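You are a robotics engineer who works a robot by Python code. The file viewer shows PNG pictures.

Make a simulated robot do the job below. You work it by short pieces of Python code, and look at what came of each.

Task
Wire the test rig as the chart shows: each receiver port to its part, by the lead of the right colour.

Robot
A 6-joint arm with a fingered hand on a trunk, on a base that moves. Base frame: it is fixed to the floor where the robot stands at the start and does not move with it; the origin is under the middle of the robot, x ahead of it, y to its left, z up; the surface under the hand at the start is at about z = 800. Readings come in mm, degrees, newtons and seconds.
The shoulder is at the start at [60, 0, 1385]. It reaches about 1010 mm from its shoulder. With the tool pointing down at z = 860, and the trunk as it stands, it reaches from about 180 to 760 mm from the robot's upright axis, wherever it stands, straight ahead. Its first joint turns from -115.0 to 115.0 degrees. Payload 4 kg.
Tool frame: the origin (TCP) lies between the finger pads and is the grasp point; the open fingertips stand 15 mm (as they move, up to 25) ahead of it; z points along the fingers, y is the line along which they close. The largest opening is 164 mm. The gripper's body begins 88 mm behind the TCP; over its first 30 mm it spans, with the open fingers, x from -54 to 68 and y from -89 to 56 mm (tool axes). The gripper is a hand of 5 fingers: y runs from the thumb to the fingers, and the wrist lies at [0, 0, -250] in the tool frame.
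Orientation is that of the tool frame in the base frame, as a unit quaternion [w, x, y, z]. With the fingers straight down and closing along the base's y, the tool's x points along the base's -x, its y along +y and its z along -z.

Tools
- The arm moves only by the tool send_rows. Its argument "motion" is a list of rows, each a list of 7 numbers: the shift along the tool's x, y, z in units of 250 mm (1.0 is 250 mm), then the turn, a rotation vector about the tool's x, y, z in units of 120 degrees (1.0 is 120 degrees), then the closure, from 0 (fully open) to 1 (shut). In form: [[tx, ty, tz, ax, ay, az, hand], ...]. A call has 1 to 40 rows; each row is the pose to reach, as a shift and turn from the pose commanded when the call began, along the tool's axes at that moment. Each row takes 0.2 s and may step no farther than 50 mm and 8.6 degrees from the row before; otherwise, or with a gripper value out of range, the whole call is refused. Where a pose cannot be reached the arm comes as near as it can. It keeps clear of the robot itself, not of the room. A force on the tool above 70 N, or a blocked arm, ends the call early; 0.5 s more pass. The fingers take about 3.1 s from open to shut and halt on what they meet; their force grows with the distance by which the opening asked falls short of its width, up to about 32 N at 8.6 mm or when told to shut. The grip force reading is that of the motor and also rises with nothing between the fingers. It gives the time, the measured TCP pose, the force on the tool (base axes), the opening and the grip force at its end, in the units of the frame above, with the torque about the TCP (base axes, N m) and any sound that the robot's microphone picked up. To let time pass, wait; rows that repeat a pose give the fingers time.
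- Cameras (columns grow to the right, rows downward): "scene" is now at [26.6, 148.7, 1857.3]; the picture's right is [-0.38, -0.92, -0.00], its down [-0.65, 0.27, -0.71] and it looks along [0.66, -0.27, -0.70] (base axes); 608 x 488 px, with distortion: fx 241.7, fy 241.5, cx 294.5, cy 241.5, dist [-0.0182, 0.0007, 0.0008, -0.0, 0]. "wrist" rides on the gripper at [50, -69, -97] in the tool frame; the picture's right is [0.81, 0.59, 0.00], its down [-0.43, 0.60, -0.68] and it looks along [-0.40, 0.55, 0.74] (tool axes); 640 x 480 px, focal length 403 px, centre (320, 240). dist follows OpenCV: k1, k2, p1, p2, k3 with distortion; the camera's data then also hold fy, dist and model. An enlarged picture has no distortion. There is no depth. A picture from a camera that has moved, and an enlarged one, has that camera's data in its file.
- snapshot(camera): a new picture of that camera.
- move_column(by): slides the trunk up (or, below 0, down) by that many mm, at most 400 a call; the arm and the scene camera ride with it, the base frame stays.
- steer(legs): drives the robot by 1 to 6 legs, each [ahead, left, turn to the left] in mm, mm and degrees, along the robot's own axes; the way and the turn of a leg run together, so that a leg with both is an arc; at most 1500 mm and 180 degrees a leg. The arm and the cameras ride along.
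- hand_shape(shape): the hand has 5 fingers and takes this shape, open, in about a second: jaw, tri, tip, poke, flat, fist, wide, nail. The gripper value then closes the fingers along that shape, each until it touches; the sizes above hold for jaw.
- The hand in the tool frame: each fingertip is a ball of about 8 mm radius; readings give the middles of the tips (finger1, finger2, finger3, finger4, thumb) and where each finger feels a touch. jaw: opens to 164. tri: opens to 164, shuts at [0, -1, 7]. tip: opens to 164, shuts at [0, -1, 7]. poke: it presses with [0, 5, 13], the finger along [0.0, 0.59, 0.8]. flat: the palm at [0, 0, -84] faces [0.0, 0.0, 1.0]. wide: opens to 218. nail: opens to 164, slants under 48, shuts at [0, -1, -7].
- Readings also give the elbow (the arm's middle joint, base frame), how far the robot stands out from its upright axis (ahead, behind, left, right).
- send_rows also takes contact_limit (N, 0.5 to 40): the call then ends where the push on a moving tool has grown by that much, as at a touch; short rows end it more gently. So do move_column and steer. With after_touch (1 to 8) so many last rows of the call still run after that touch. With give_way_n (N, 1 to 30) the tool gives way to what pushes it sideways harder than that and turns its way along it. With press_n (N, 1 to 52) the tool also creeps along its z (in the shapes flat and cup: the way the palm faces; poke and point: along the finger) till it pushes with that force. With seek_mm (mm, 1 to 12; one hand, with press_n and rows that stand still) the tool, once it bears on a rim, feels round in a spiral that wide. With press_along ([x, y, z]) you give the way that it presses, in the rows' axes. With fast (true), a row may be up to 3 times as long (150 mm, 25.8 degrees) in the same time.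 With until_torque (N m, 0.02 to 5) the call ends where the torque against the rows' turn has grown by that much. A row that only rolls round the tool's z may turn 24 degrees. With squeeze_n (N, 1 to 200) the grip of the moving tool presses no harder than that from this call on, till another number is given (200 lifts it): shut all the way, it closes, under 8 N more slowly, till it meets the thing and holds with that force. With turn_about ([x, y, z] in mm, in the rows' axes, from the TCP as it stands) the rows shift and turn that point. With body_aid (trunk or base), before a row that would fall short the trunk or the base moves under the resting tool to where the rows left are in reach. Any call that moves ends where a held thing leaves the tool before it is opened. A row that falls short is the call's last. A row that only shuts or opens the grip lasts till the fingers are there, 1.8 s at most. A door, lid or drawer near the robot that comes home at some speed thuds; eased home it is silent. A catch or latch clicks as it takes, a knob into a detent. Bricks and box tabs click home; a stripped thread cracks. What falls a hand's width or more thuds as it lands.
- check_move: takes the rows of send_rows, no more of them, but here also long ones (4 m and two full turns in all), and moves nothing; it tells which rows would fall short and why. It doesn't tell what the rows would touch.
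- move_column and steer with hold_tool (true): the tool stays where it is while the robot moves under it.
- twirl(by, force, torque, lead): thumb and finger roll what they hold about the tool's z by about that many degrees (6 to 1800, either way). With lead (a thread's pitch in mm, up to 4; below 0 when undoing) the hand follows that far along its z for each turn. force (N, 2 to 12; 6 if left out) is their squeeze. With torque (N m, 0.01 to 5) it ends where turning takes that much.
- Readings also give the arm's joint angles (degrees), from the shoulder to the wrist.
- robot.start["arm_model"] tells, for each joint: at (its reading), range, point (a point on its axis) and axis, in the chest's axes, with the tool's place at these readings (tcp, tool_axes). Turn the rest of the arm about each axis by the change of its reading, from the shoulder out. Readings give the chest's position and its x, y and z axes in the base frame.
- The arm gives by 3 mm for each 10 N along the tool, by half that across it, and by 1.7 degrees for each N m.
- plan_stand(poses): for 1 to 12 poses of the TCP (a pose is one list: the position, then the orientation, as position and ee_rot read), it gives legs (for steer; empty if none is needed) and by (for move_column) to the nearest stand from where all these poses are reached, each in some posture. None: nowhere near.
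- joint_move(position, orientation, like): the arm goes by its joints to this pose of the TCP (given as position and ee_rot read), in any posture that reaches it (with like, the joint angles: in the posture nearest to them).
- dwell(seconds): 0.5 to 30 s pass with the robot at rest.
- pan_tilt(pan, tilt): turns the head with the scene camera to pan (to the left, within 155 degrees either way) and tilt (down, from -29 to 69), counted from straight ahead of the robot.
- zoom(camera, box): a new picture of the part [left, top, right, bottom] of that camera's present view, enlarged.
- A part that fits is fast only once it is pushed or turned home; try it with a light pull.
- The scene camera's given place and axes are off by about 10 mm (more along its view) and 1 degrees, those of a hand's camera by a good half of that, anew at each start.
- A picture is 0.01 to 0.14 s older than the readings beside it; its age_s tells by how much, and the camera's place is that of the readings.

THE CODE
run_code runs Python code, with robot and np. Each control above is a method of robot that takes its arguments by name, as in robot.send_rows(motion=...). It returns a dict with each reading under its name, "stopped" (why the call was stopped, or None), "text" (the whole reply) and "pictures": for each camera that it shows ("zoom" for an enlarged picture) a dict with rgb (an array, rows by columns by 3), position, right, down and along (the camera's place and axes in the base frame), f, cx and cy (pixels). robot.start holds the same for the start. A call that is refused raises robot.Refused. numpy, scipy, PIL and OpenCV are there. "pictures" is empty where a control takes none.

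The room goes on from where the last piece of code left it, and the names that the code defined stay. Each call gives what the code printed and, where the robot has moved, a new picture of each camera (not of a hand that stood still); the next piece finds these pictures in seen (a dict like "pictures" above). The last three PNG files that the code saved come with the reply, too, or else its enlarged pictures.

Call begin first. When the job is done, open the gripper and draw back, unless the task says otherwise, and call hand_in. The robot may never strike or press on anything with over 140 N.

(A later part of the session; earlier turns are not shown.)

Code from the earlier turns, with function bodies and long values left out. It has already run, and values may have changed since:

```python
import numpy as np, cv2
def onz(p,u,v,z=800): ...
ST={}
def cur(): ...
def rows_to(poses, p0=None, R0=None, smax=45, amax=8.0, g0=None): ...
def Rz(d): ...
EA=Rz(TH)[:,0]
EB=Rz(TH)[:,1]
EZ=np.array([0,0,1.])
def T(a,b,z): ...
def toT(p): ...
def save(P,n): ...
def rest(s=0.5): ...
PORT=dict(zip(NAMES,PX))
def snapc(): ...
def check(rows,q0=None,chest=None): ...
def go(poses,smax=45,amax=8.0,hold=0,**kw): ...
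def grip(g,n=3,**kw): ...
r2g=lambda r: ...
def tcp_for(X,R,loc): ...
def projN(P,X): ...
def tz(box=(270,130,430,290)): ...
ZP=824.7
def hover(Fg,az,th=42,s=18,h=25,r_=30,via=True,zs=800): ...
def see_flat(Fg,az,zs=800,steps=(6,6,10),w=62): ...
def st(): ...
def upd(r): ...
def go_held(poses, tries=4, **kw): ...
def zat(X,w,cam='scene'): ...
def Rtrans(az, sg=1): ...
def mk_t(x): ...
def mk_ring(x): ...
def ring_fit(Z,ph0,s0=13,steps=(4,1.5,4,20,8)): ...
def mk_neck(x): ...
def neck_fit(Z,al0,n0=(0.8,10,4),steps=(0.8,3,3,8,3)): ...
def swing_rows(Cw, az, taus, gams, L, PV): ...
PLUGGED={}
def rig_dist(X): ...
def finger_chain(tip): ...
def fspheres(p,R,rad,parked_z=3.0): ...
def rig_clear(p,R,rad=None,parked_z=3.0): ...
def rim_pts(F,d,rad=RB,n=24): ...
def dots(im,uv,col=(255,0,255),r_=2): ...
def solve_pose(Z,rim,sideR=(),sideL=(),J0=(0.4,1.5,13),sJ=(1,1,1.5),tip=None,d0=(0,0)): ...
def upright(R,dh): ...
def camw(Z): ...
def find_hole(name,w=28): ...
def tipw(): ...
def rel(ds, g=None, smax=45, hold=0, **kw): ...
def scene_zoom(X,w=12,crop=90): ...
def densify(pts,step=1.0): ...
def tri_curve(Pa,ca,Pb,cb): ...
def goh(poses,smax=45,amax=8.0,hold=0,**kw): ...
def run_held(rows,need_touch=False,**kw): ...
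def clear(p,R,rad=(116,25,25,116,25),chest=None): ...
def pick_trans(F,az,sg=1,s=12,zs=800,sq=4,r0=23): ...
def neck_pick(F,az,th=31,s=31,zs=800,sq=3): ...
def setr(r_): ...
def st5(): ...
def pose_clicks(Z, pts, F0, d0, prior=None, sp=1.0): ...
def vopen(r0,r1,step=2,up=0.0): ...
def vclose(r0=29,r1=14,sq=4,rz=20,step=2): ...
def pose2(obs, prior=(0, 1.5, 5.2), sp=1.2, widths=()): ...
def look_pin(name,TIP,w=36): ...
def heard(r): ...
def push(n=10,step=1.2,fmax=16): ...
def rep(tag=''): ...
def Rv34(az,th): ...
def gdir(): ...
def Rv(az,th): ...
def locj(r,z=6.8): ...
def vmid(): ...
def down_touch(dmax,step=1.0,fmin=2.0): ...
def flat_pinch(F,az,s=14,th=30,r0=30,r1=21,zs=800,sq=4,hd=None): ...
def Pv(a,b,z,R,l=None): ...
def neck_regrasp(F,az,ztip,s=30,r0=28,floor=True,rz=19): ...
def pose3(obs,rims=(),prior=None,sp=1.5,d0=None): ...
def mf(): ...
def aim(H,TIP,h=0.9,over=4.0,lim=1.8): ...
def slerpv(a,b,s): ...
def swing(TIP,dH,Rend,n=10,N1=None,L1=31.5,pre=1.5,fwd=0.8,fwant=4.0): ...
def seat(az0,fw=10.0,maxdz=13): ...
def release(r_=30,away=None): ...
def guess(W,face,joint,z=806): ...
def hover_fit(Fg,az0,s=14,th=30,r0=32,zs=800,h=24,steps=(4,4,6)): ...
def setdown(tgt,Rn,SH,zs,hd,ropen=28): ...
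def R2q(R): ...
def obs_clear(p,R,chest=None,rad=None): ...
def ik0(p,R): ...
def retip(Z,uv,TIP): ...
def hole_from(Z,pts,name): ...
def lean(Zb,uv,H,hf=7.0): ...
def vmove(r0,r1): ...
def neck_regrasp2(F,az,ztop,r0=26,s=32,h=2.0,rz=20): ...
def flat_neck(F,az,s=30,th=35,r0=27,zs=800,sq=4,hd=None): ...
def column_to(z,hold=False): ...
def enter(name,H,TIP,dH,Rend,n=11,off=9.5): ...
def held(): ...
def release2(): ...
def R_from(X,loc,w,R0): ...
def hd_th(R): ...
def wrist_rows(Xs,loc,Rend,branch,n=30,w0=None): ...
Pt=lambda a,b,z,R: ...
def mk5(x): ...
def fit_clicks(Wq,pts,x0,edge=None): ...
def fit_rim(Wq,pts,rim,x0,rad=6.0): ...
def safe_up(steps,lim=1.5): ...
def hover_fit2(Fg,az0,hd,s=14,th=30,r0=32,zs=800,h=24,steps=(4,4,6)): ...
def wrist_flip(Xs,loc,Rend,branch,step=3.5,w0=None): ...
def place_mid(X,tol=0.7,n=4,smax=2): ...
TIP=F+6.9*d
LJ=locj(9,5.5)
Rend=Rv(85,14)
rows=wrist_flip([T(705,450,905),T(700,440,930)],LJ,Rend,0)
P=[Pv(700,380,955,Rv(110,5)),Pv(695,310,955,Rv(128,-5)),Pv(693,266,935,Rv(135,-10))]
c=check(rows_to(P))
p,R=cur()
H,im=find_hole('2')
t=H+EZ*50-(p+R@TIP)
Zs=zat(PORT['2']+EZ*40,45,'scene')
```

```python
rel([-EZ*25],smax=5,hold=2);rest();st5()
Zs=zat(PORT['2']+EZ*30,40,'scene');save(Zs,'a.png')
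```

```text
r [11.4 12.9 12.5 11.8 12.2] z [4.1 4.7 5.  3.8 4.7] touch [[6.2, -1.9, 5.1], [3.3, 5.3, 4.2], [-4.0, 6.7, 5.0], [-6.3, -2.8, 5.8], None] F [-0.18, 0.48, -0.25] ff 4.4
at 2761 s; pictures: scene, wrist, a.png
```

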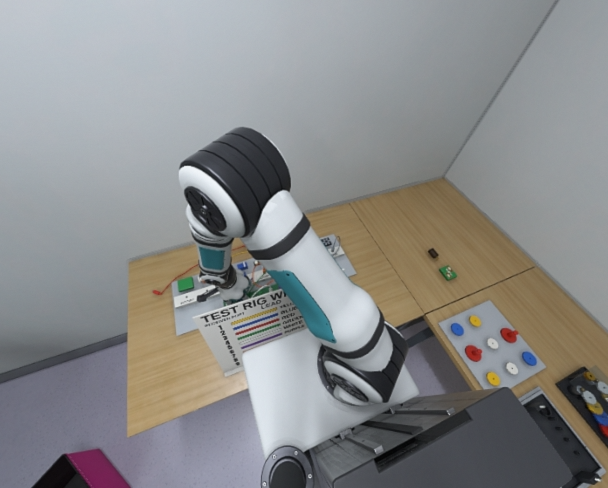

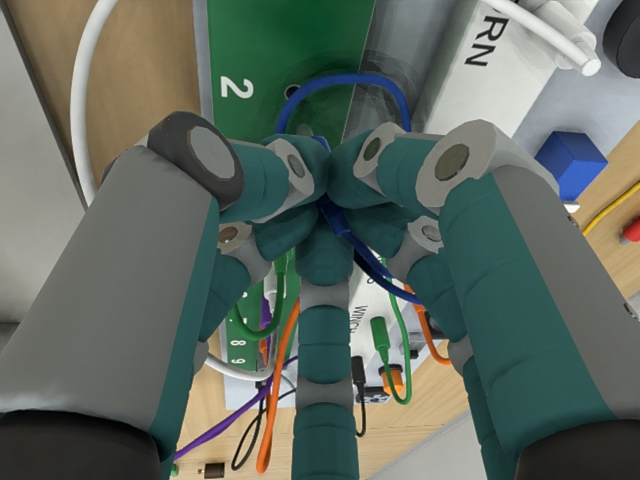

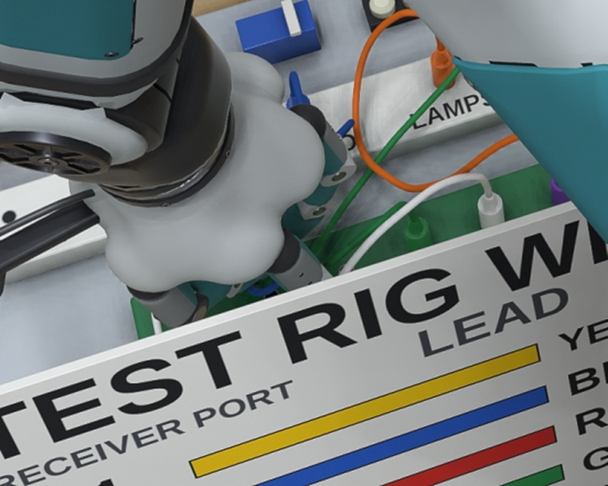

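```python
def carry(P,smax=8,amax=3,lim=2.0,chunk=3):
    rows=rows_to(P,smax=smax,amax=amax);c=check(rows);print(c)
    if not c['ok']: return False
    for i in range(0,len(rows),chunk):
        seg=rows[i:i+chunk];seg=rows_to([seg[0]],smax=smax*1.5,amax=amax*1.5)+seg[1:]
        run_held(seg+[seg[-1]]*2);f=mf()
        if np.linalg.norm(f)>lim: print('force!',toT(f),toT(cur()[0]));return False
    print('done',toT(cur()[0]).round(0),hd_th(cur()[1]),held());return True
carry([Pv(695,266,950,Rv(135,-5)),Pv(720,270,1080,Rv(145,0))],smax=12)
Zs=zat(PORT['2']+EZ*90,90,'scene');save(Zs,'a.png')
```

```text
{'ok': True, 'margin': np.float64(18.4), 'step': np.float64(4.0), 'clear': np.float64(53.2), 'q': array([-27.76,  10.51,   0.  , 121.84,   0.08,  47.55,  62.72])}
done [ 713.  275. 1086.] (145, 0, 0) True
at 2769 s; pictures: scene, wrist, a.png
```

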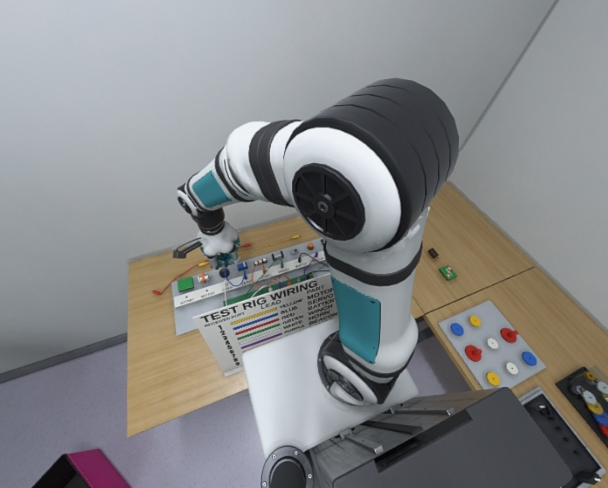

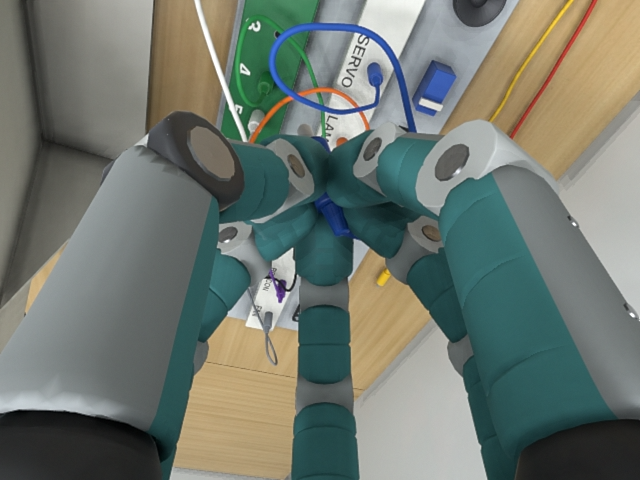

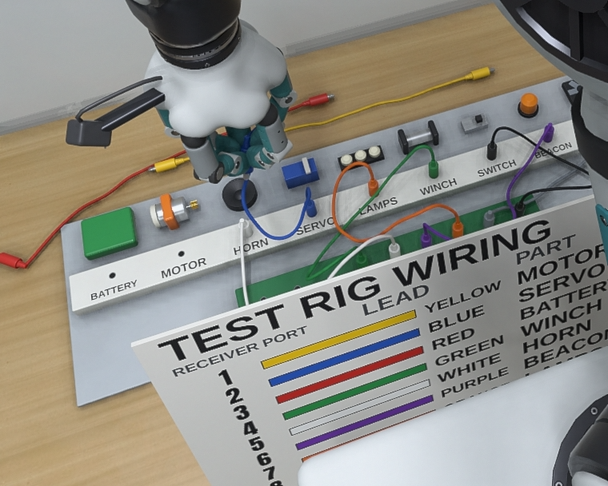

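```python
carry([Pv(790,285,1110,Rv(175,0)),Pv(880,285,1090,Rv(200,0))],smax=12,amax=4)
Zs=zat(PORT['SERVO']+EZ*110,90,'scene');save(Zs,'a.png')
```

```text
{'ok': True, 'margin': np.float64(22.7), 'step': np.float64(4.5), 'clear': np.float64(100.8), 'q': array([-21.13,  30.34,   0.  ,  91.25,   0.07,  58.34,   1.11])}
done [ 871.  283. 1096.] (-160, 0, 0) True
at 2775 s; pictures: scene, wrist, a.png
```

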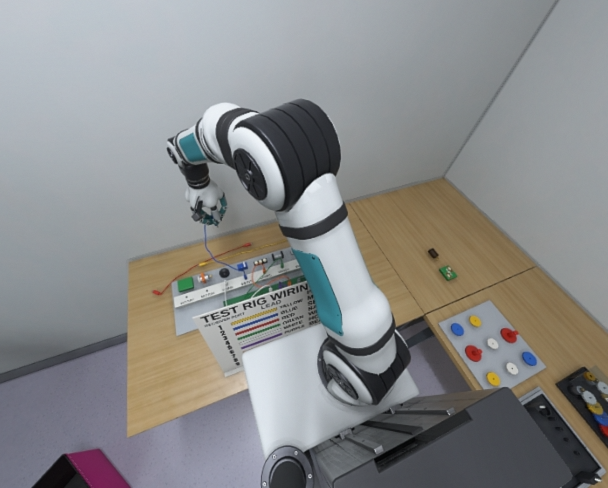

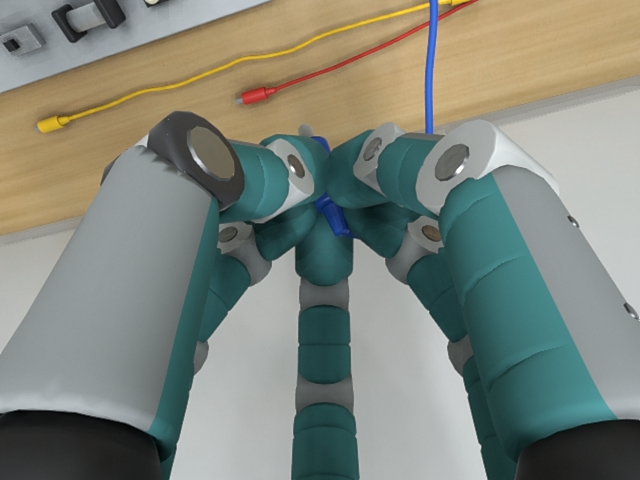

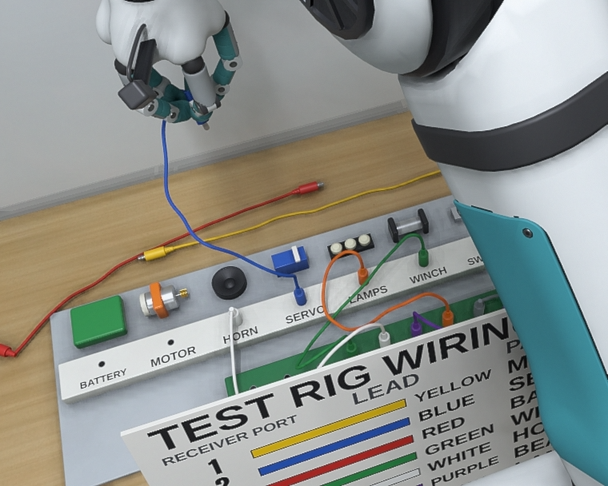

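```python
carry([Pv(880,275,1020,Rv(190,0)),Pv(850,265,965,Rv(180,0))],smax=12,amax=4)
Zs=zat(PORT['SERVO']+EZ*70,90,'scene');save(Zs,'a.png')
```

```text
{'ok': True, 'margin': np.float64(24.0), 'step': np.float64(1.7), 'clear': np.float64(101.2), 'q': array([-20.73,  37.14,   0.  , 101.12,   0.08,  41.62,  20.68])}
done [844. 266. 972.] (180, 0, 0) True
at 2780 s; pictures: scene, wrist, a.png
```

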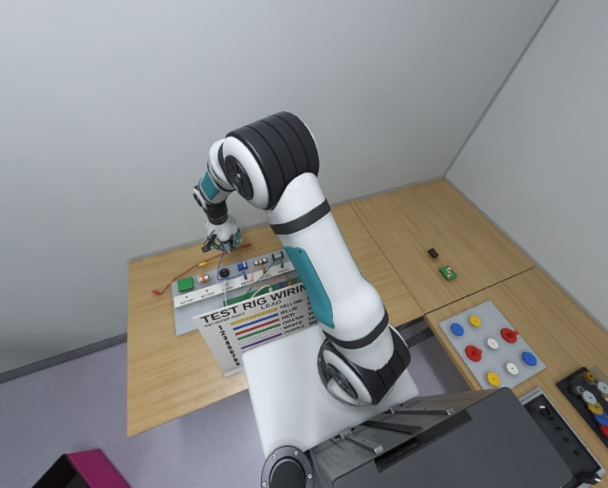

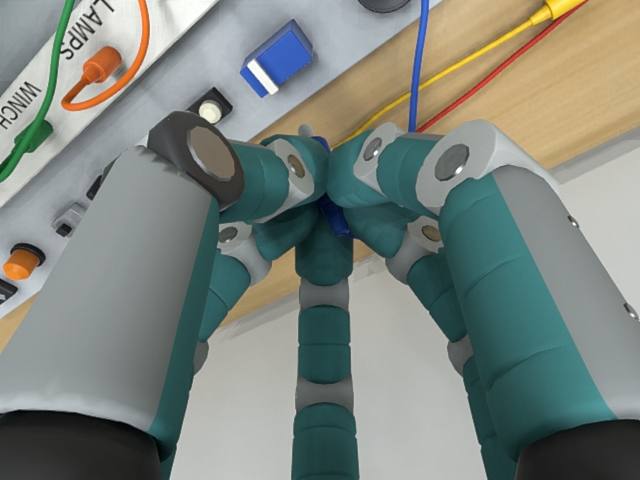

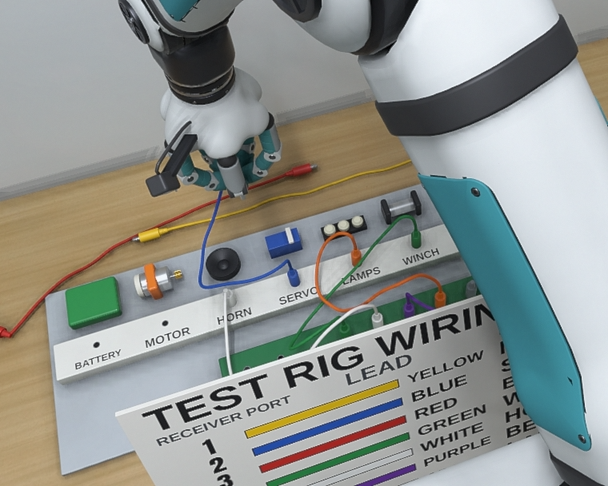

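```python
carry([Pv(780,268,945,Rv(172,-4)),Pv(702,270,925,Rv(165,-9))],smax=10,amax=4)
Zs=zat(PORT['SERVO']+EZ*40+EB*50,70,'scene');save(Zs,'a.png')
```

```text
{'ok': True, 'margin': np.float64(16.1), 'step': np.float64(5.0), 'clear': np.float64(51.6), 'q': array([-33.1 ,  26.87,   0.  , 130.92, -22.91,  17.34,  69.75])}
done [693. 272. 929.] (165, -9, 9) True
at 2787 s; pictures: scene, wrist, a.png
```

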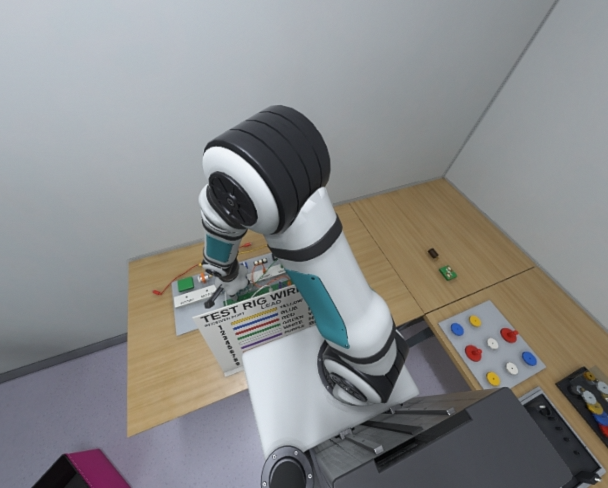

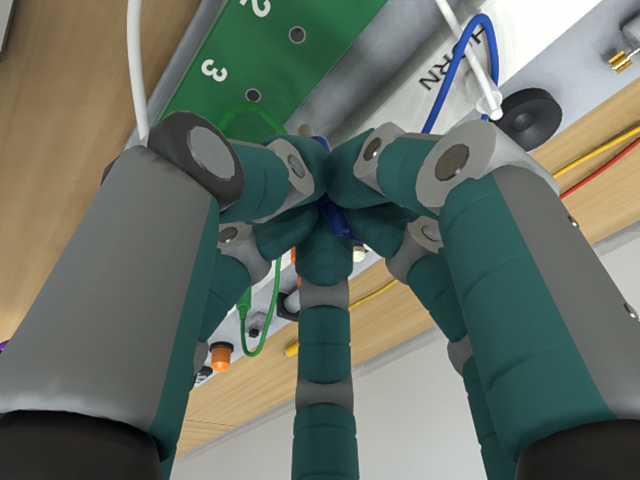

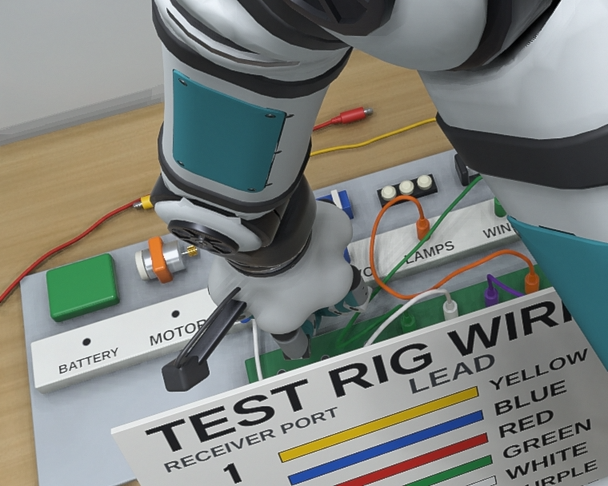

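```python
Za=tz((255,85,355,160)); Zb=tz((280,175,380,250));save(Za,'b.png');save(Zb,'c.png')
H,im=find_hole('2');p,R=cur()
t=H+EZ*25-(p+R@TIP);print(toT(t))
rel([t*[1,1,0.3],t],smax=6,hold=2);rest();st5()
Zs=zat(PORT['SERVO']+EZ*40+EB*50,70,'scene');save(Zs,'a.png')
```

```text
hole 2 [0.47 0.31 3.28] 0.59
[ -0.31   2.42 -45.07]
r [11.4 12.1 12.5 11.8 12.2] z [4.1 5.2 5.  3.8 4.7] touch [[6.0, -1.7, 4.6], [4.0, 4.9, 5.6], [-4.0, 6.3, 5.6], [-5.7, -3.3, 4.3], None] F [0.34, 0.22, -0.05] ff 4.6
at 2789 s; pictures: scene, wrist, b.png, c.png, a.png
```

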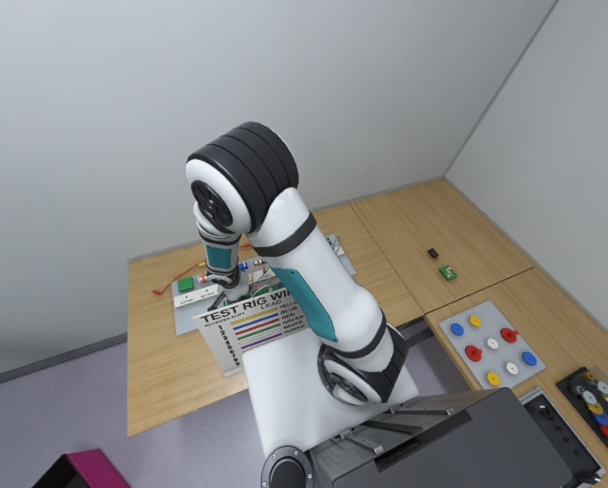

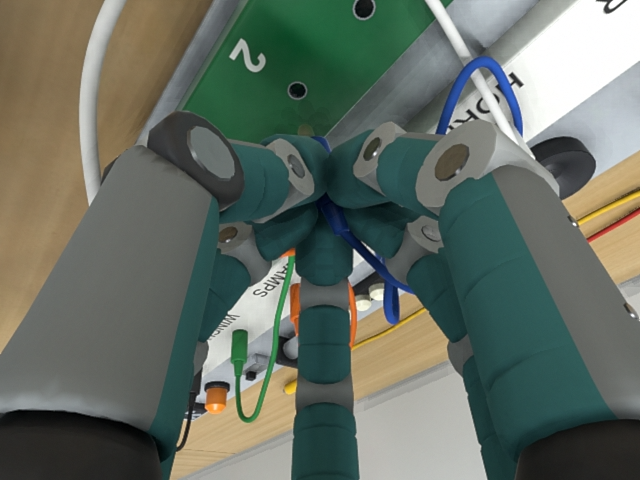

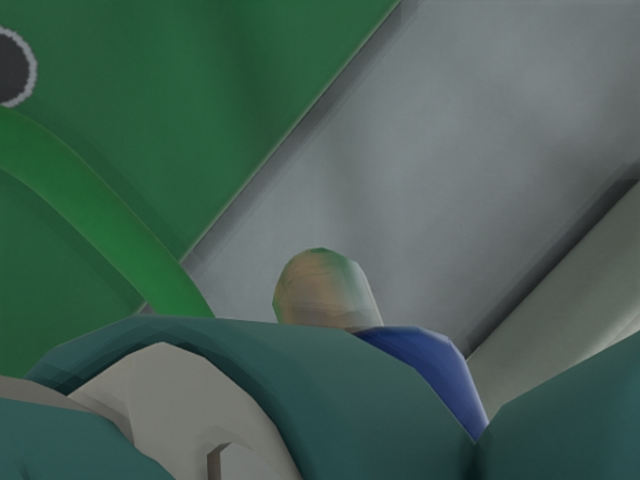

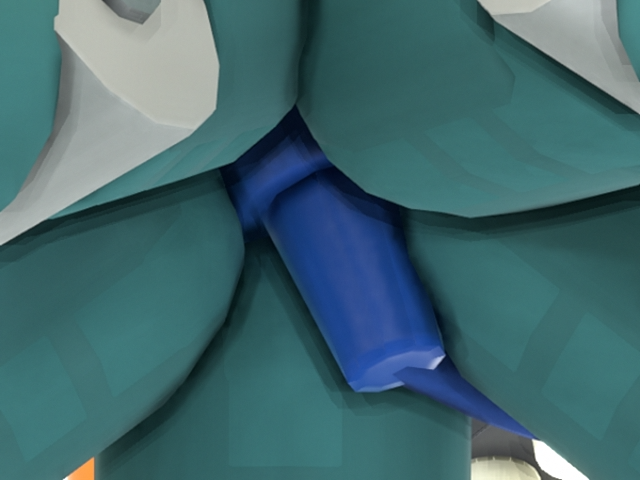

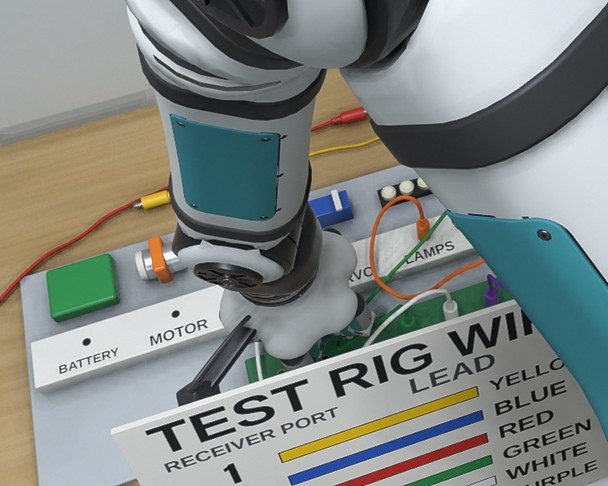

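```python
rel([-EZ*15],smax=5,hold=2);grip(1.0,n=2,squeeze_n=5);rest();st5()
Za=tz((255,85,355,160)); Zb=tz((280,175,380,250));save(Za,'a.png');save(Zb,'b.png')
```

```text
r [11.4 12.1 12.5 12.8 12.2] z [4.1 5.2 5.  3.8 4.7] touch [[7.0, -2.4, 5.4], [4.0, 4.4, 4.9], [-4.2, 4.9, 5.9], [-5.9, -2.9, 5.6], None] F [-0.13, -0.09, 0.12] ff 3.5
at 2792 s; pictures: scene, wrist, a.png, b.png
```

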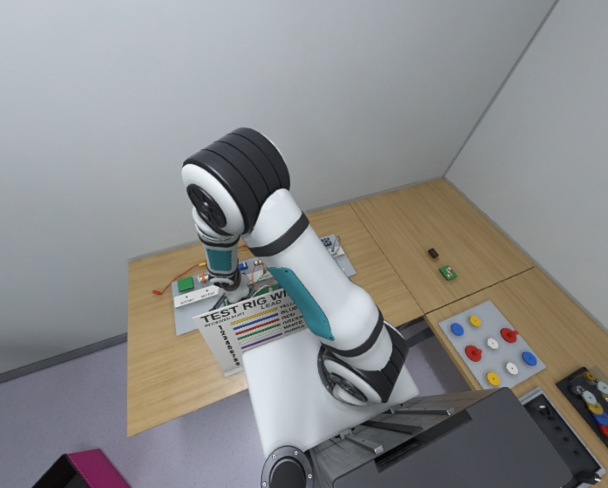

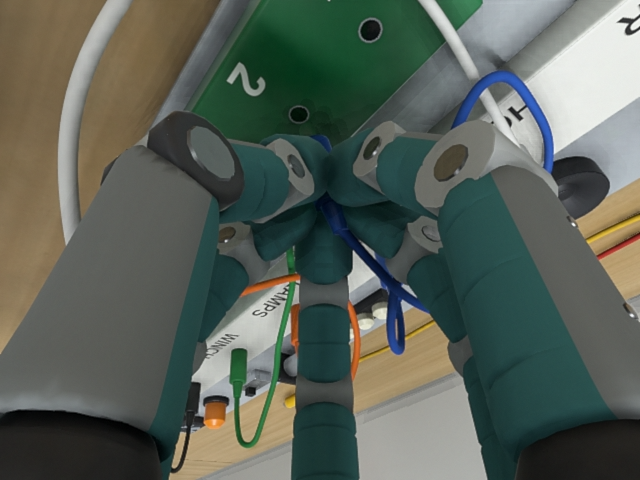

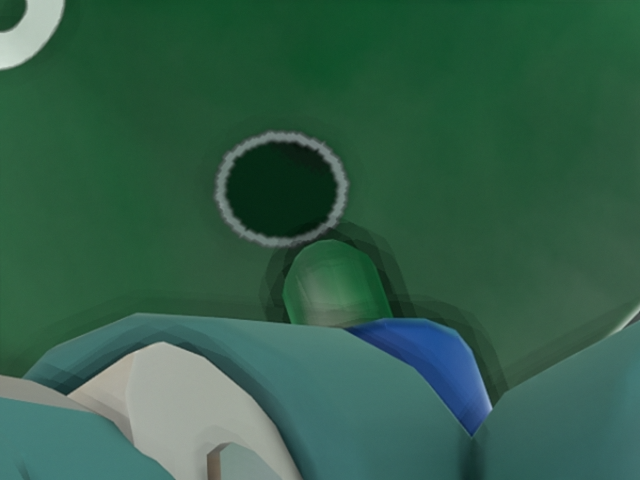

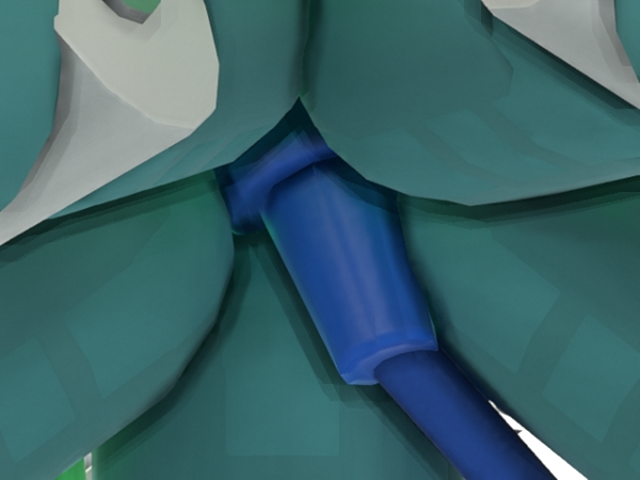

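```python
F,d=pose3([(Za,6.9,(331,286)),(Zb,-34,(392,364))],prior=[0,5,5.5])
TIP=F+6.9*d;dH=d
Z,W,H=look_pin('2',TIP)
Zh,Zb=enter('2',H,TIP,dH,Rv(165,-4),n=10,off=5)
```

```text
F [ 0.58 -9.02 27.95] d [ 0.02 -0.53  0.85] tilt 32.0 tip [  0.72 -12.68  33.8 ] J [-0.11  9.   -0.87] res 0.03
hole [ 1.06 -0.34] 0.65 tip px [317.73 308.54]
t [-2.28 -1.39 -9.03] los 35.0
along -0.0 [ 0.63 -0.22  2.37]
hole [0.97 0.29] 0.47 tip px [317.73 308.54]
L0 33.4 N0 [0.05 5.02 5.5 ]
1 [ 0.6 -0.7  1.6] 0.7 [] 
2 [ 2.2 -0.   2.9] 1.0 [] 
3 [ 2.3 -1.2  5.5] 0.6 [] 
4 [0.8 0.8 5.1] 0.3 [] 
5 [ 2.  -0.4  3.9] 0.3 [] 
6 [ 0.6 -0.7  3.3] 0.5 [] 
7 [ 0.7 -0.2  5. ] 0.2 [] 
8 [ 0.8 -1.2  3.9] 0.2 [] 
9 [ 1.2 -0.7  3.3] 0.4 [] 
10 [ 1.5 -2.   4.1] 0.4 [] 
r [10.7 11.5 11.4 10.6 11.7] z [3.4 5.5 4.  4.1 4.6] touch [None, [5.1, 5.1, 7.9], [-4.4, 5.3, 9.6], [-4.8, -2.8, 7.1], None] F [0.7, -2.4, 4.1] ff 5.2
at 2802 s; pictures: scene, wrist, a.png, b.png, c.png
```

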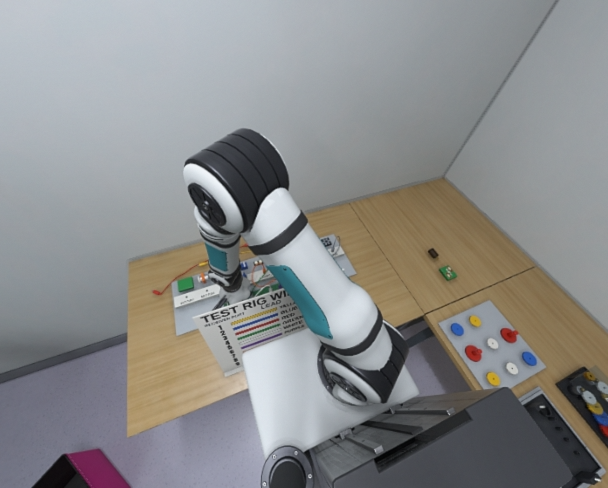

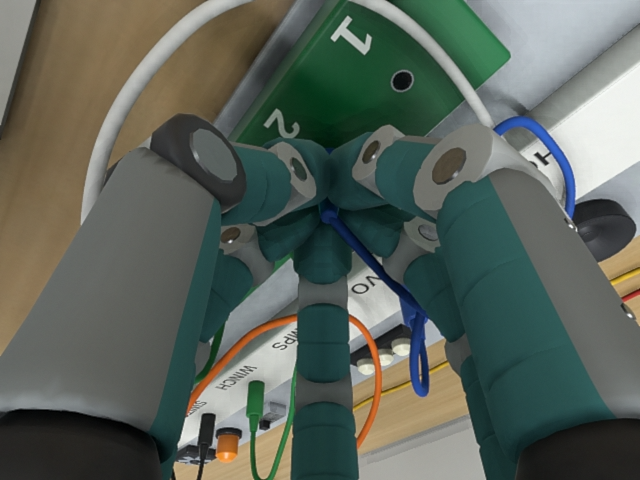

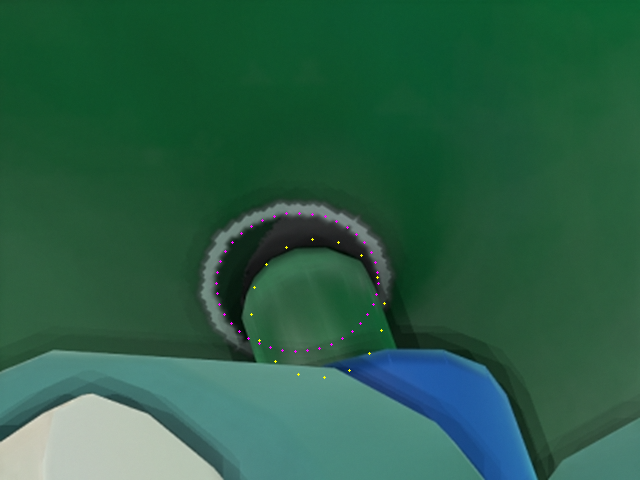

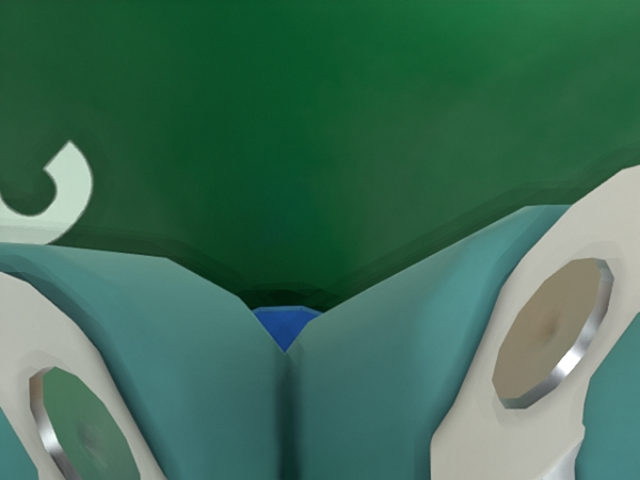

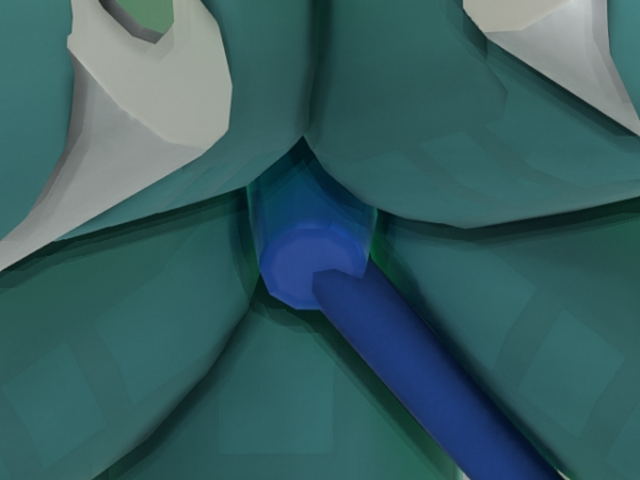

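```python
print(toT(onz(camw(Zh),286,345,ZP)-H), projN(camw(Zh),H))
e=lean(Zb,(313,266),H)
rel([-e*0.78-EZ],hold=1)
ok=seat(0,fw=10,maxdz=18);print(ok);st5()
```

```text
[-1.04  2.08  0.01] [276.6 376.1]
joint off [-6.44  4.6   0.  ] deg 10.4
(0, 0) 6.3 [-0.7  0.5  7.5] True
seated [-1.7  0.4  9.2] [683.93 274.58 849.02]
True
r [10.7 10.   9.9 10.7 11.5] z [3.4 3.7 3.8 3.  3.7] touch [[6.7, -2.3, 6.6], [3.5, 3.7, 7.7], [-4.5, 5.1, 6.9], [-5.3, -1.5, 7.7], [-0.3, -5.8, 5.8]] F [-1.4, 1.0, 9.2] ff 4.8
at 2806 s; pictures: scene, wrist
```

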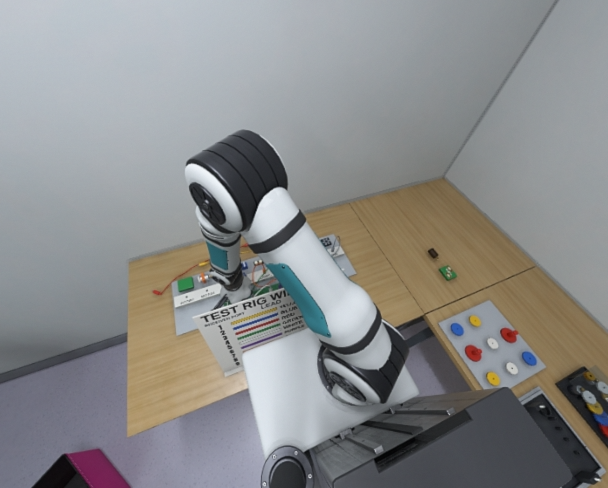

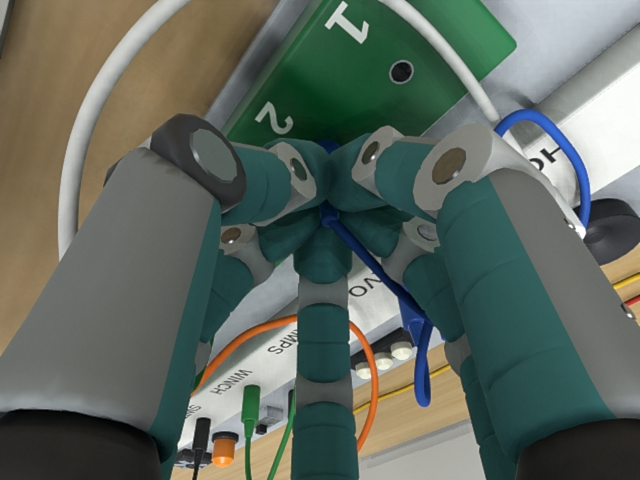

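```python
PLUGGED['2']='blue'
rel([EZ*3])
grip(r2g(21),n=3,squeeze_n=4);setr(21);st5()
safe_up([EZ*10,EZ*10,EZ*12,EZ*12],lim=1.3)
```

```text
r [21.6 20.3 22.2 21.2 20.7] z [6.  6.4 6.1 7.8 6.1] touch None F [-0.08, 0.42, 1.24] ff 0.0
[685. 274. 865.] [-0.3 -0.  -0.2] None
[685. 274. 874.] [-0.2  0.2  0.3] None
[685. 275. 887.] [-0.4 -0.4 -0.1] None
[686. 274. 899.] [ 0.3 -0.2 -0. ] None
at 2811 s; pictures: scene, wrist
```

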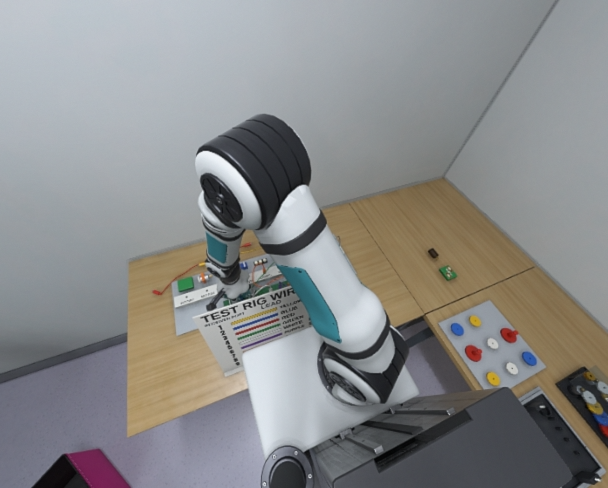

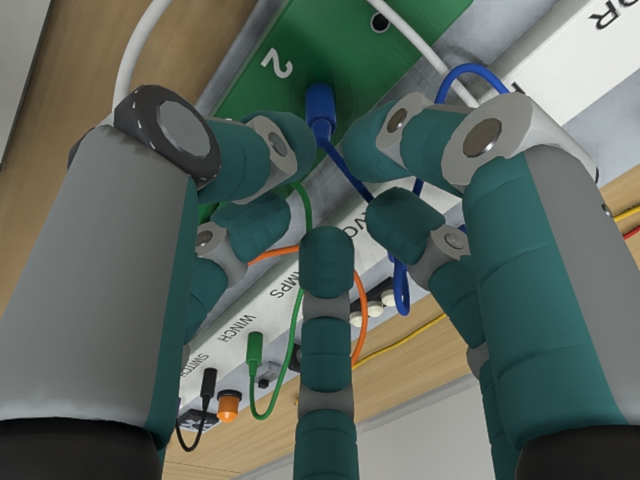

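```python
ok=safe_up([EZ*15,EZ*20,EZ*25,EZ*40],lim=1.3)
if ok:
    setr(60);grip(r2g(60),n=6)
    P=[(T(770,330,1050),Rv(185,5),None)];print(check(rows_to(P)));go(P,smax=25,hold=2);rest()
```

```text
[686. 276. 913.] [ 0.  -0.1  0. ] None
[685. 274. 934.] [0.3 0.  0.1] None
[686. 275. 960.] [ 0.1 -0.2  0.1] None
[ 685.  274. 1000.] [-0.3  0.2  0.6] None
{'ok': True, 'margin': np.float64(24.4), 'step': np.float64(12.0), 'clear': np.float64(66.4), 'q': array([-29.4 ,  26.9 ,   0.  , 104.36,   2.65,  53.23,  22.75])}
at 2821 s; pictures: scene, wrist
```

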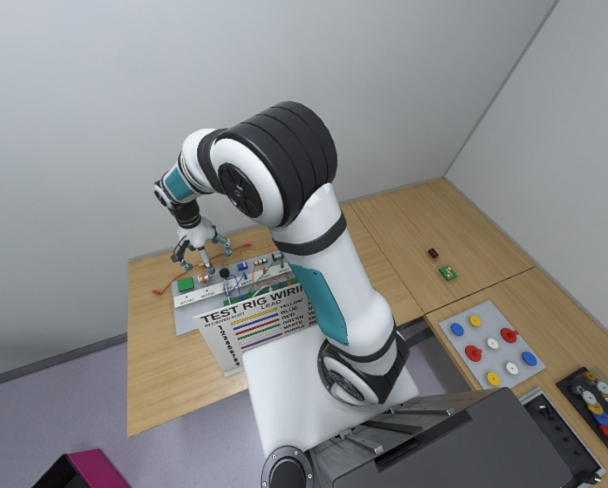

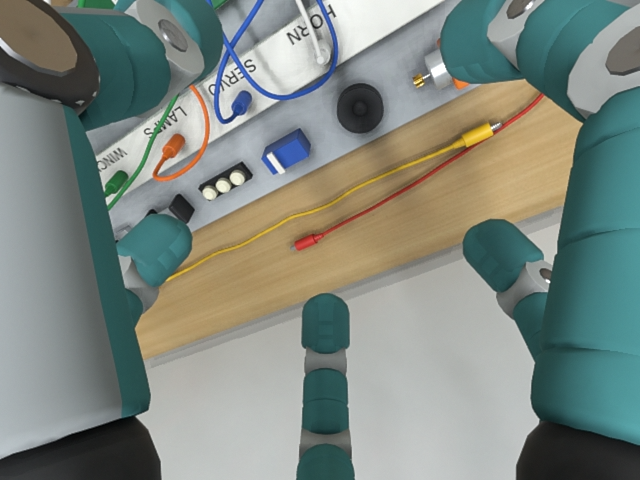

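```python
Zs=zat(T(760,300,840),60,'scene');save(Zs,'a.png')
P=[(T(650,300,1120),Rv(185,5),None)];c=check(rows_to(P));print(c)
W=snapc()
print('red right',guess(W,(297,247),(323,236),806));print(toT(guess(W,(297,247),(323,236),806)[0]))
print('yellow left',toT(guess(W,(491,129),(452,146),806)[0]),guess(W,(491,129),(452,146),806)[1])
for px in [(400,190),(350,220),(450,160),(500,128),(540,98)]: print('red',toT(onz(W,*px,802)))
for px in [(400,168),(350,192),(300,214),(230,250),(170,278)]: print('yel',toT(onz(W,*px,802)))
```

```text
{'ok': True, 'margin': np.float64(22.0), 'step': np.float64(5.9), 'clear': np.float64(33.1), 'q': array([-34.05,   4.03,   0.  , 124.19,   2.98,  56.07,  27.31])}
red right (array([ 941.22, -161.91,  806.  ]), np.float64(-90.45342991639808))
[938.31 177.96 806.  ]
yellow left [904.99 406.   806.  ] 88.37383263297669
red [927.04 309.67 802.  ]
red [936.06 247.51 802.  ]
red [919.09 364.39 802.  ]
red [910.17 413.47 802.  ]
red [899.92 449.59 802.  ]
yel [904.1  319.89 802.  ]
yel [904.85 264.42 802.  ]
yel [903.46 204.14 802.  ]
yel [907.51 103.19 802.  ]
yel [907.85   4.59 802.  ]
at 2821 s; pictures: a.png
```

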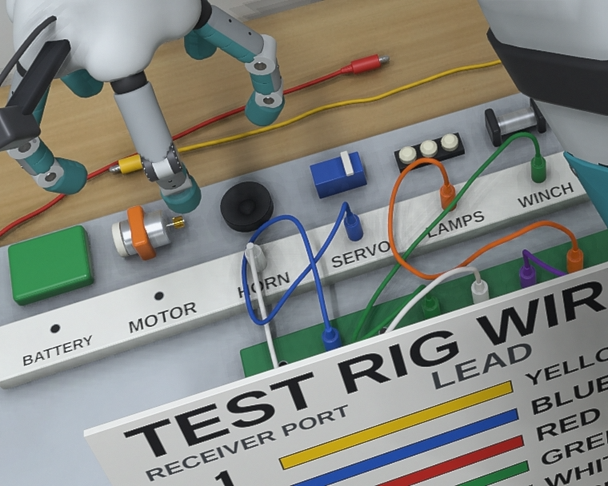

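```python
column_to(1330,True);setr(29)
P=[(T(830,200,1060),Rv(225,10),r2g(29)),(T(900,20,960),Rv(270,22),None)]
c=check(rows_to(P));print(c);go(P,smax=30,hold=2);rest();W=snapc()
```

```text
{'ok': True, 'margin': np.float64(30.0), 'step': np.float64(8.4), 'clear': np.float64(70.6), 'q': array([ -4.  ,  53.43,   0.  ,  92.37, -34.48,  41.1 , -58.31])}
at 2827 s; pictures: scene, wrist
```

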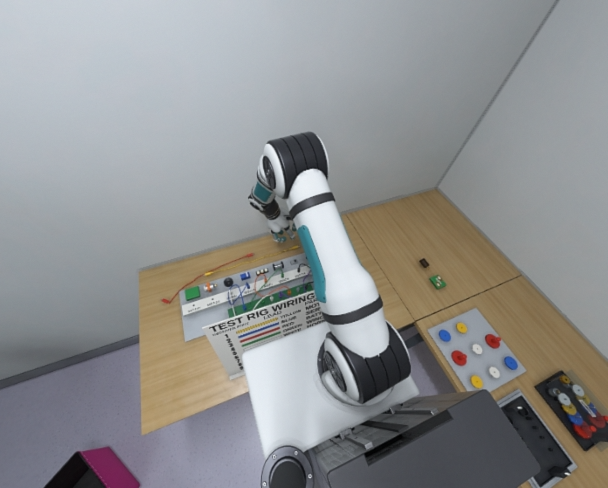

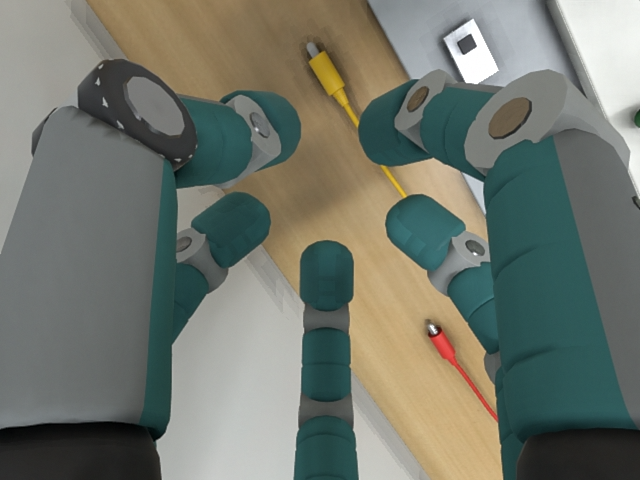

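```python
Fg,az0=guess(W,(317,57),(346,103),806);az0%=360;print(toT(Fg),az0)
F,az,sc=hover_fit2(Fg,az0,az0,s=15,th=26,r0=28,steps=(5,5,8))
X=F-Rz(az)@EA*15;X[2]=808;Rp=Rv(az,26);print(clear(tcp_for(X,Rp,locj(28)),Rp,(28,)*5),rig_clear(tcp_for(X,Rp,locj(28)),Rp))
```

```text
[906.88 -37.4  806.  ] 271.76846114886496
{'ok': True, 'margin': np.float64(42.2), 'step': np.float64(6.3), 'clear': np.float64(73.1), 'q': array([  0.65,  68.57,   0.  ,  85.07, -48.91,  35.45, -49.63])}
fit [908.7 -37.9 806. ] 270.6 0.58
62.31810384399614 [13.85  0.27  0.27 13.99 22.47]
at 2829 s; pictures: scene, wrist, a.png
```

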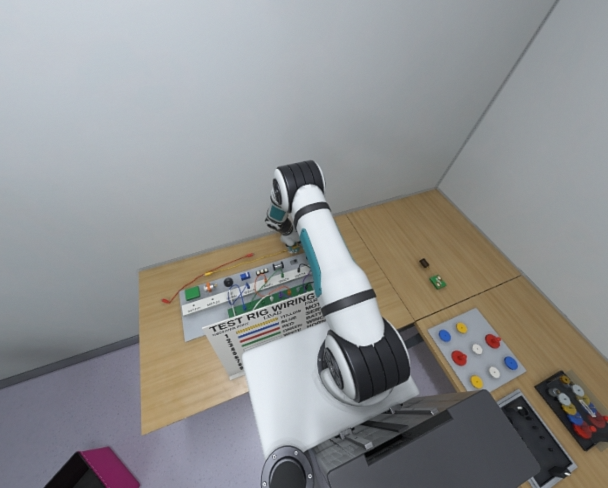

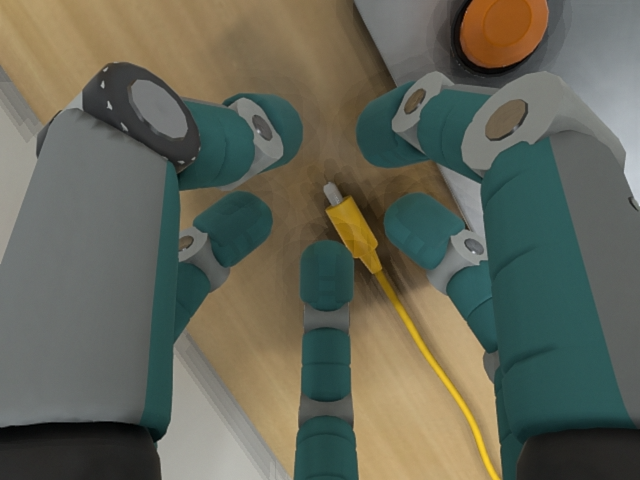

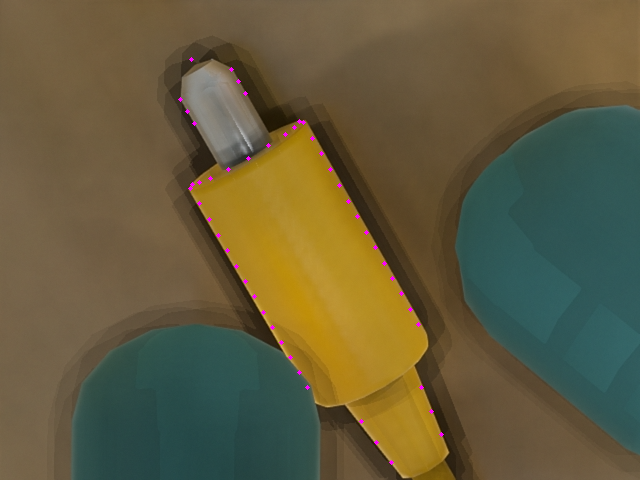

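```python
Rp=flat_pinch(F,az,s=16,th=26,r0=28,sq=4.5)
rel([EZ*5,EZ*20+EB*3],hold=2);print(held());st5()
Zp=tz((230,130,450,295));save(Zp,'a.png')
```

```text
rig [14.57  1.27  1.27 14.99 23.47]
err [-0.84 -0.33]
down 5.0 [909.1  -22.09 808.69]
r [27.3 27.4 27.3 29.3 27.6] z [5.2 6.1 7.2 6.5 7.7] touch [None, [10.9, 24.1, 16.1], [-11.2, 22.4, 16.2], None, None] F [0.7, 0.0, 2.0] ff 0.1
None
r [13.2 16.5 14.7 13.2 15. ] z [3.6 4.9 5.8 4.2 3.6] touch [None, [6.0, 11.7, 6.5], [-6.2, 10.4, 5.9], None, None] F [0.4, -0.4, -0.1] ff 4.4
True
r [13.2 16.5 14.8 13.2 15. ] z [3.6 4.9 3.1 4.2 3.6] touch [None, [7.4, 12.1, 7.3], [-5.5, 9.9, 5.5], None, None] F [-0.05, 0.0, 0.27] ff 4.9
at 2842 s; pictures: scene, wrist, a.png
```

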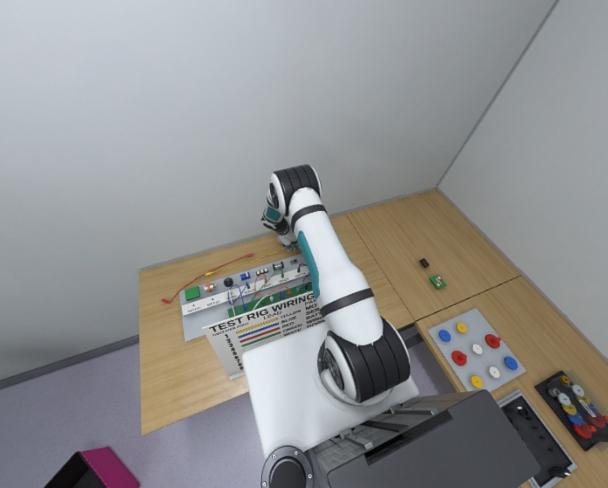

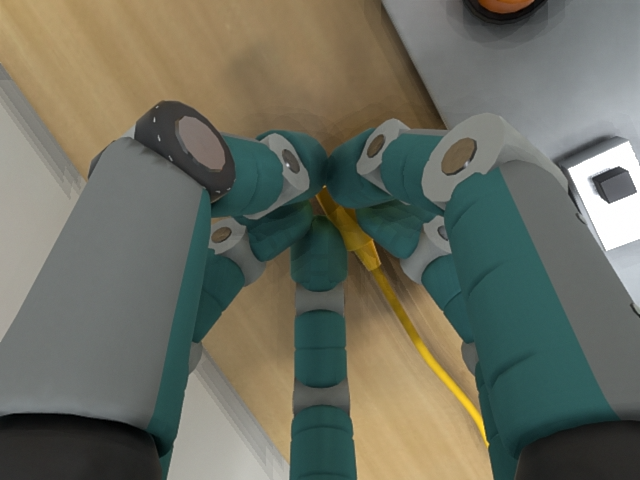

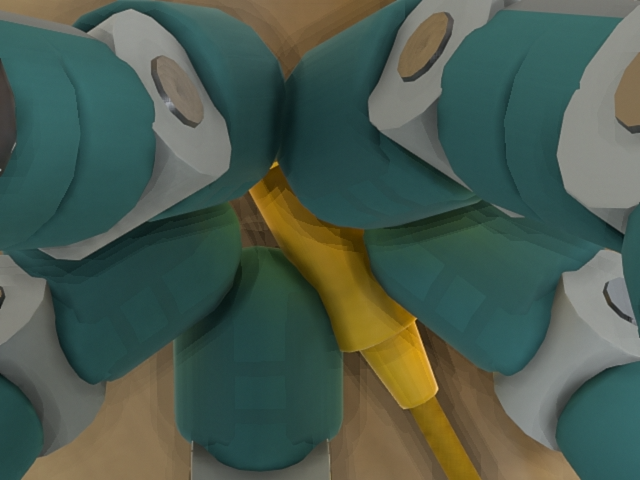

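```python
LJ=locj(16,5.5);setr(15)
P=[Pv(907,10,920,Rv(270,22)),Pv(903,70,1020,Rv(270,16))]
print(check(rows_to(P)));goh(P,smax=20,hold=2);print(held())
column_to(1460,True);print(held())
P=[Pv(900,200,1150,Rv(270,12))]
print(check(rows_to(P)));goh(P,smax=15,hold=2);print(held());st5()
P2=[Pv(895,290,1290,Rv(270,10)),Pv(885,480,1300,Rv(270,8)),Pv(800,520,1300,Rv(272,10)),Pv(530,495,1290,Rv(276,15))]
print(check(rows_to(P2)))
Zs=zat(T(900,350,850),90,'scene');save(Zs,'a.png')
```

```text
{'ok': True, 'margin': np.float64(36.3), 'step': np.float64(4.7), 'clear': np.float64(65.9), 'q': array([ -5.5 ,  44.14,   0.  ,  94.99, -22.92,  44.67, -67.53])}
True
True
{'ok': True, 'margin': np.float64(33.7), 'step': np.float64(3.3), 'clear': np.float64(72.0), 'q': array([-16.49,  46.59,   0.  ,  90.55, -15.71,  47.28, -62.35])}
True
r [13.2 16.5 14.8 13.2 15. ] z [3.6 4.9 3.1 4.2 3.6] touch [None, [6.9, 10.8, 7.3], [-7.0, 9.3, 6.2], None, None] F [0.17, 0.4, -0.06] ff 3.9
{'ok': True, 'margin': np.float64(4.6), 'step': np.float64(8.1), 'clear': np.float64(73.5), 'q': array([-68.3 ,  23.  ,   0.  , 106.53,  -7.78,  63.91, -23.42])}
at 2853 s; pictures: scene, wrist, a.png
```

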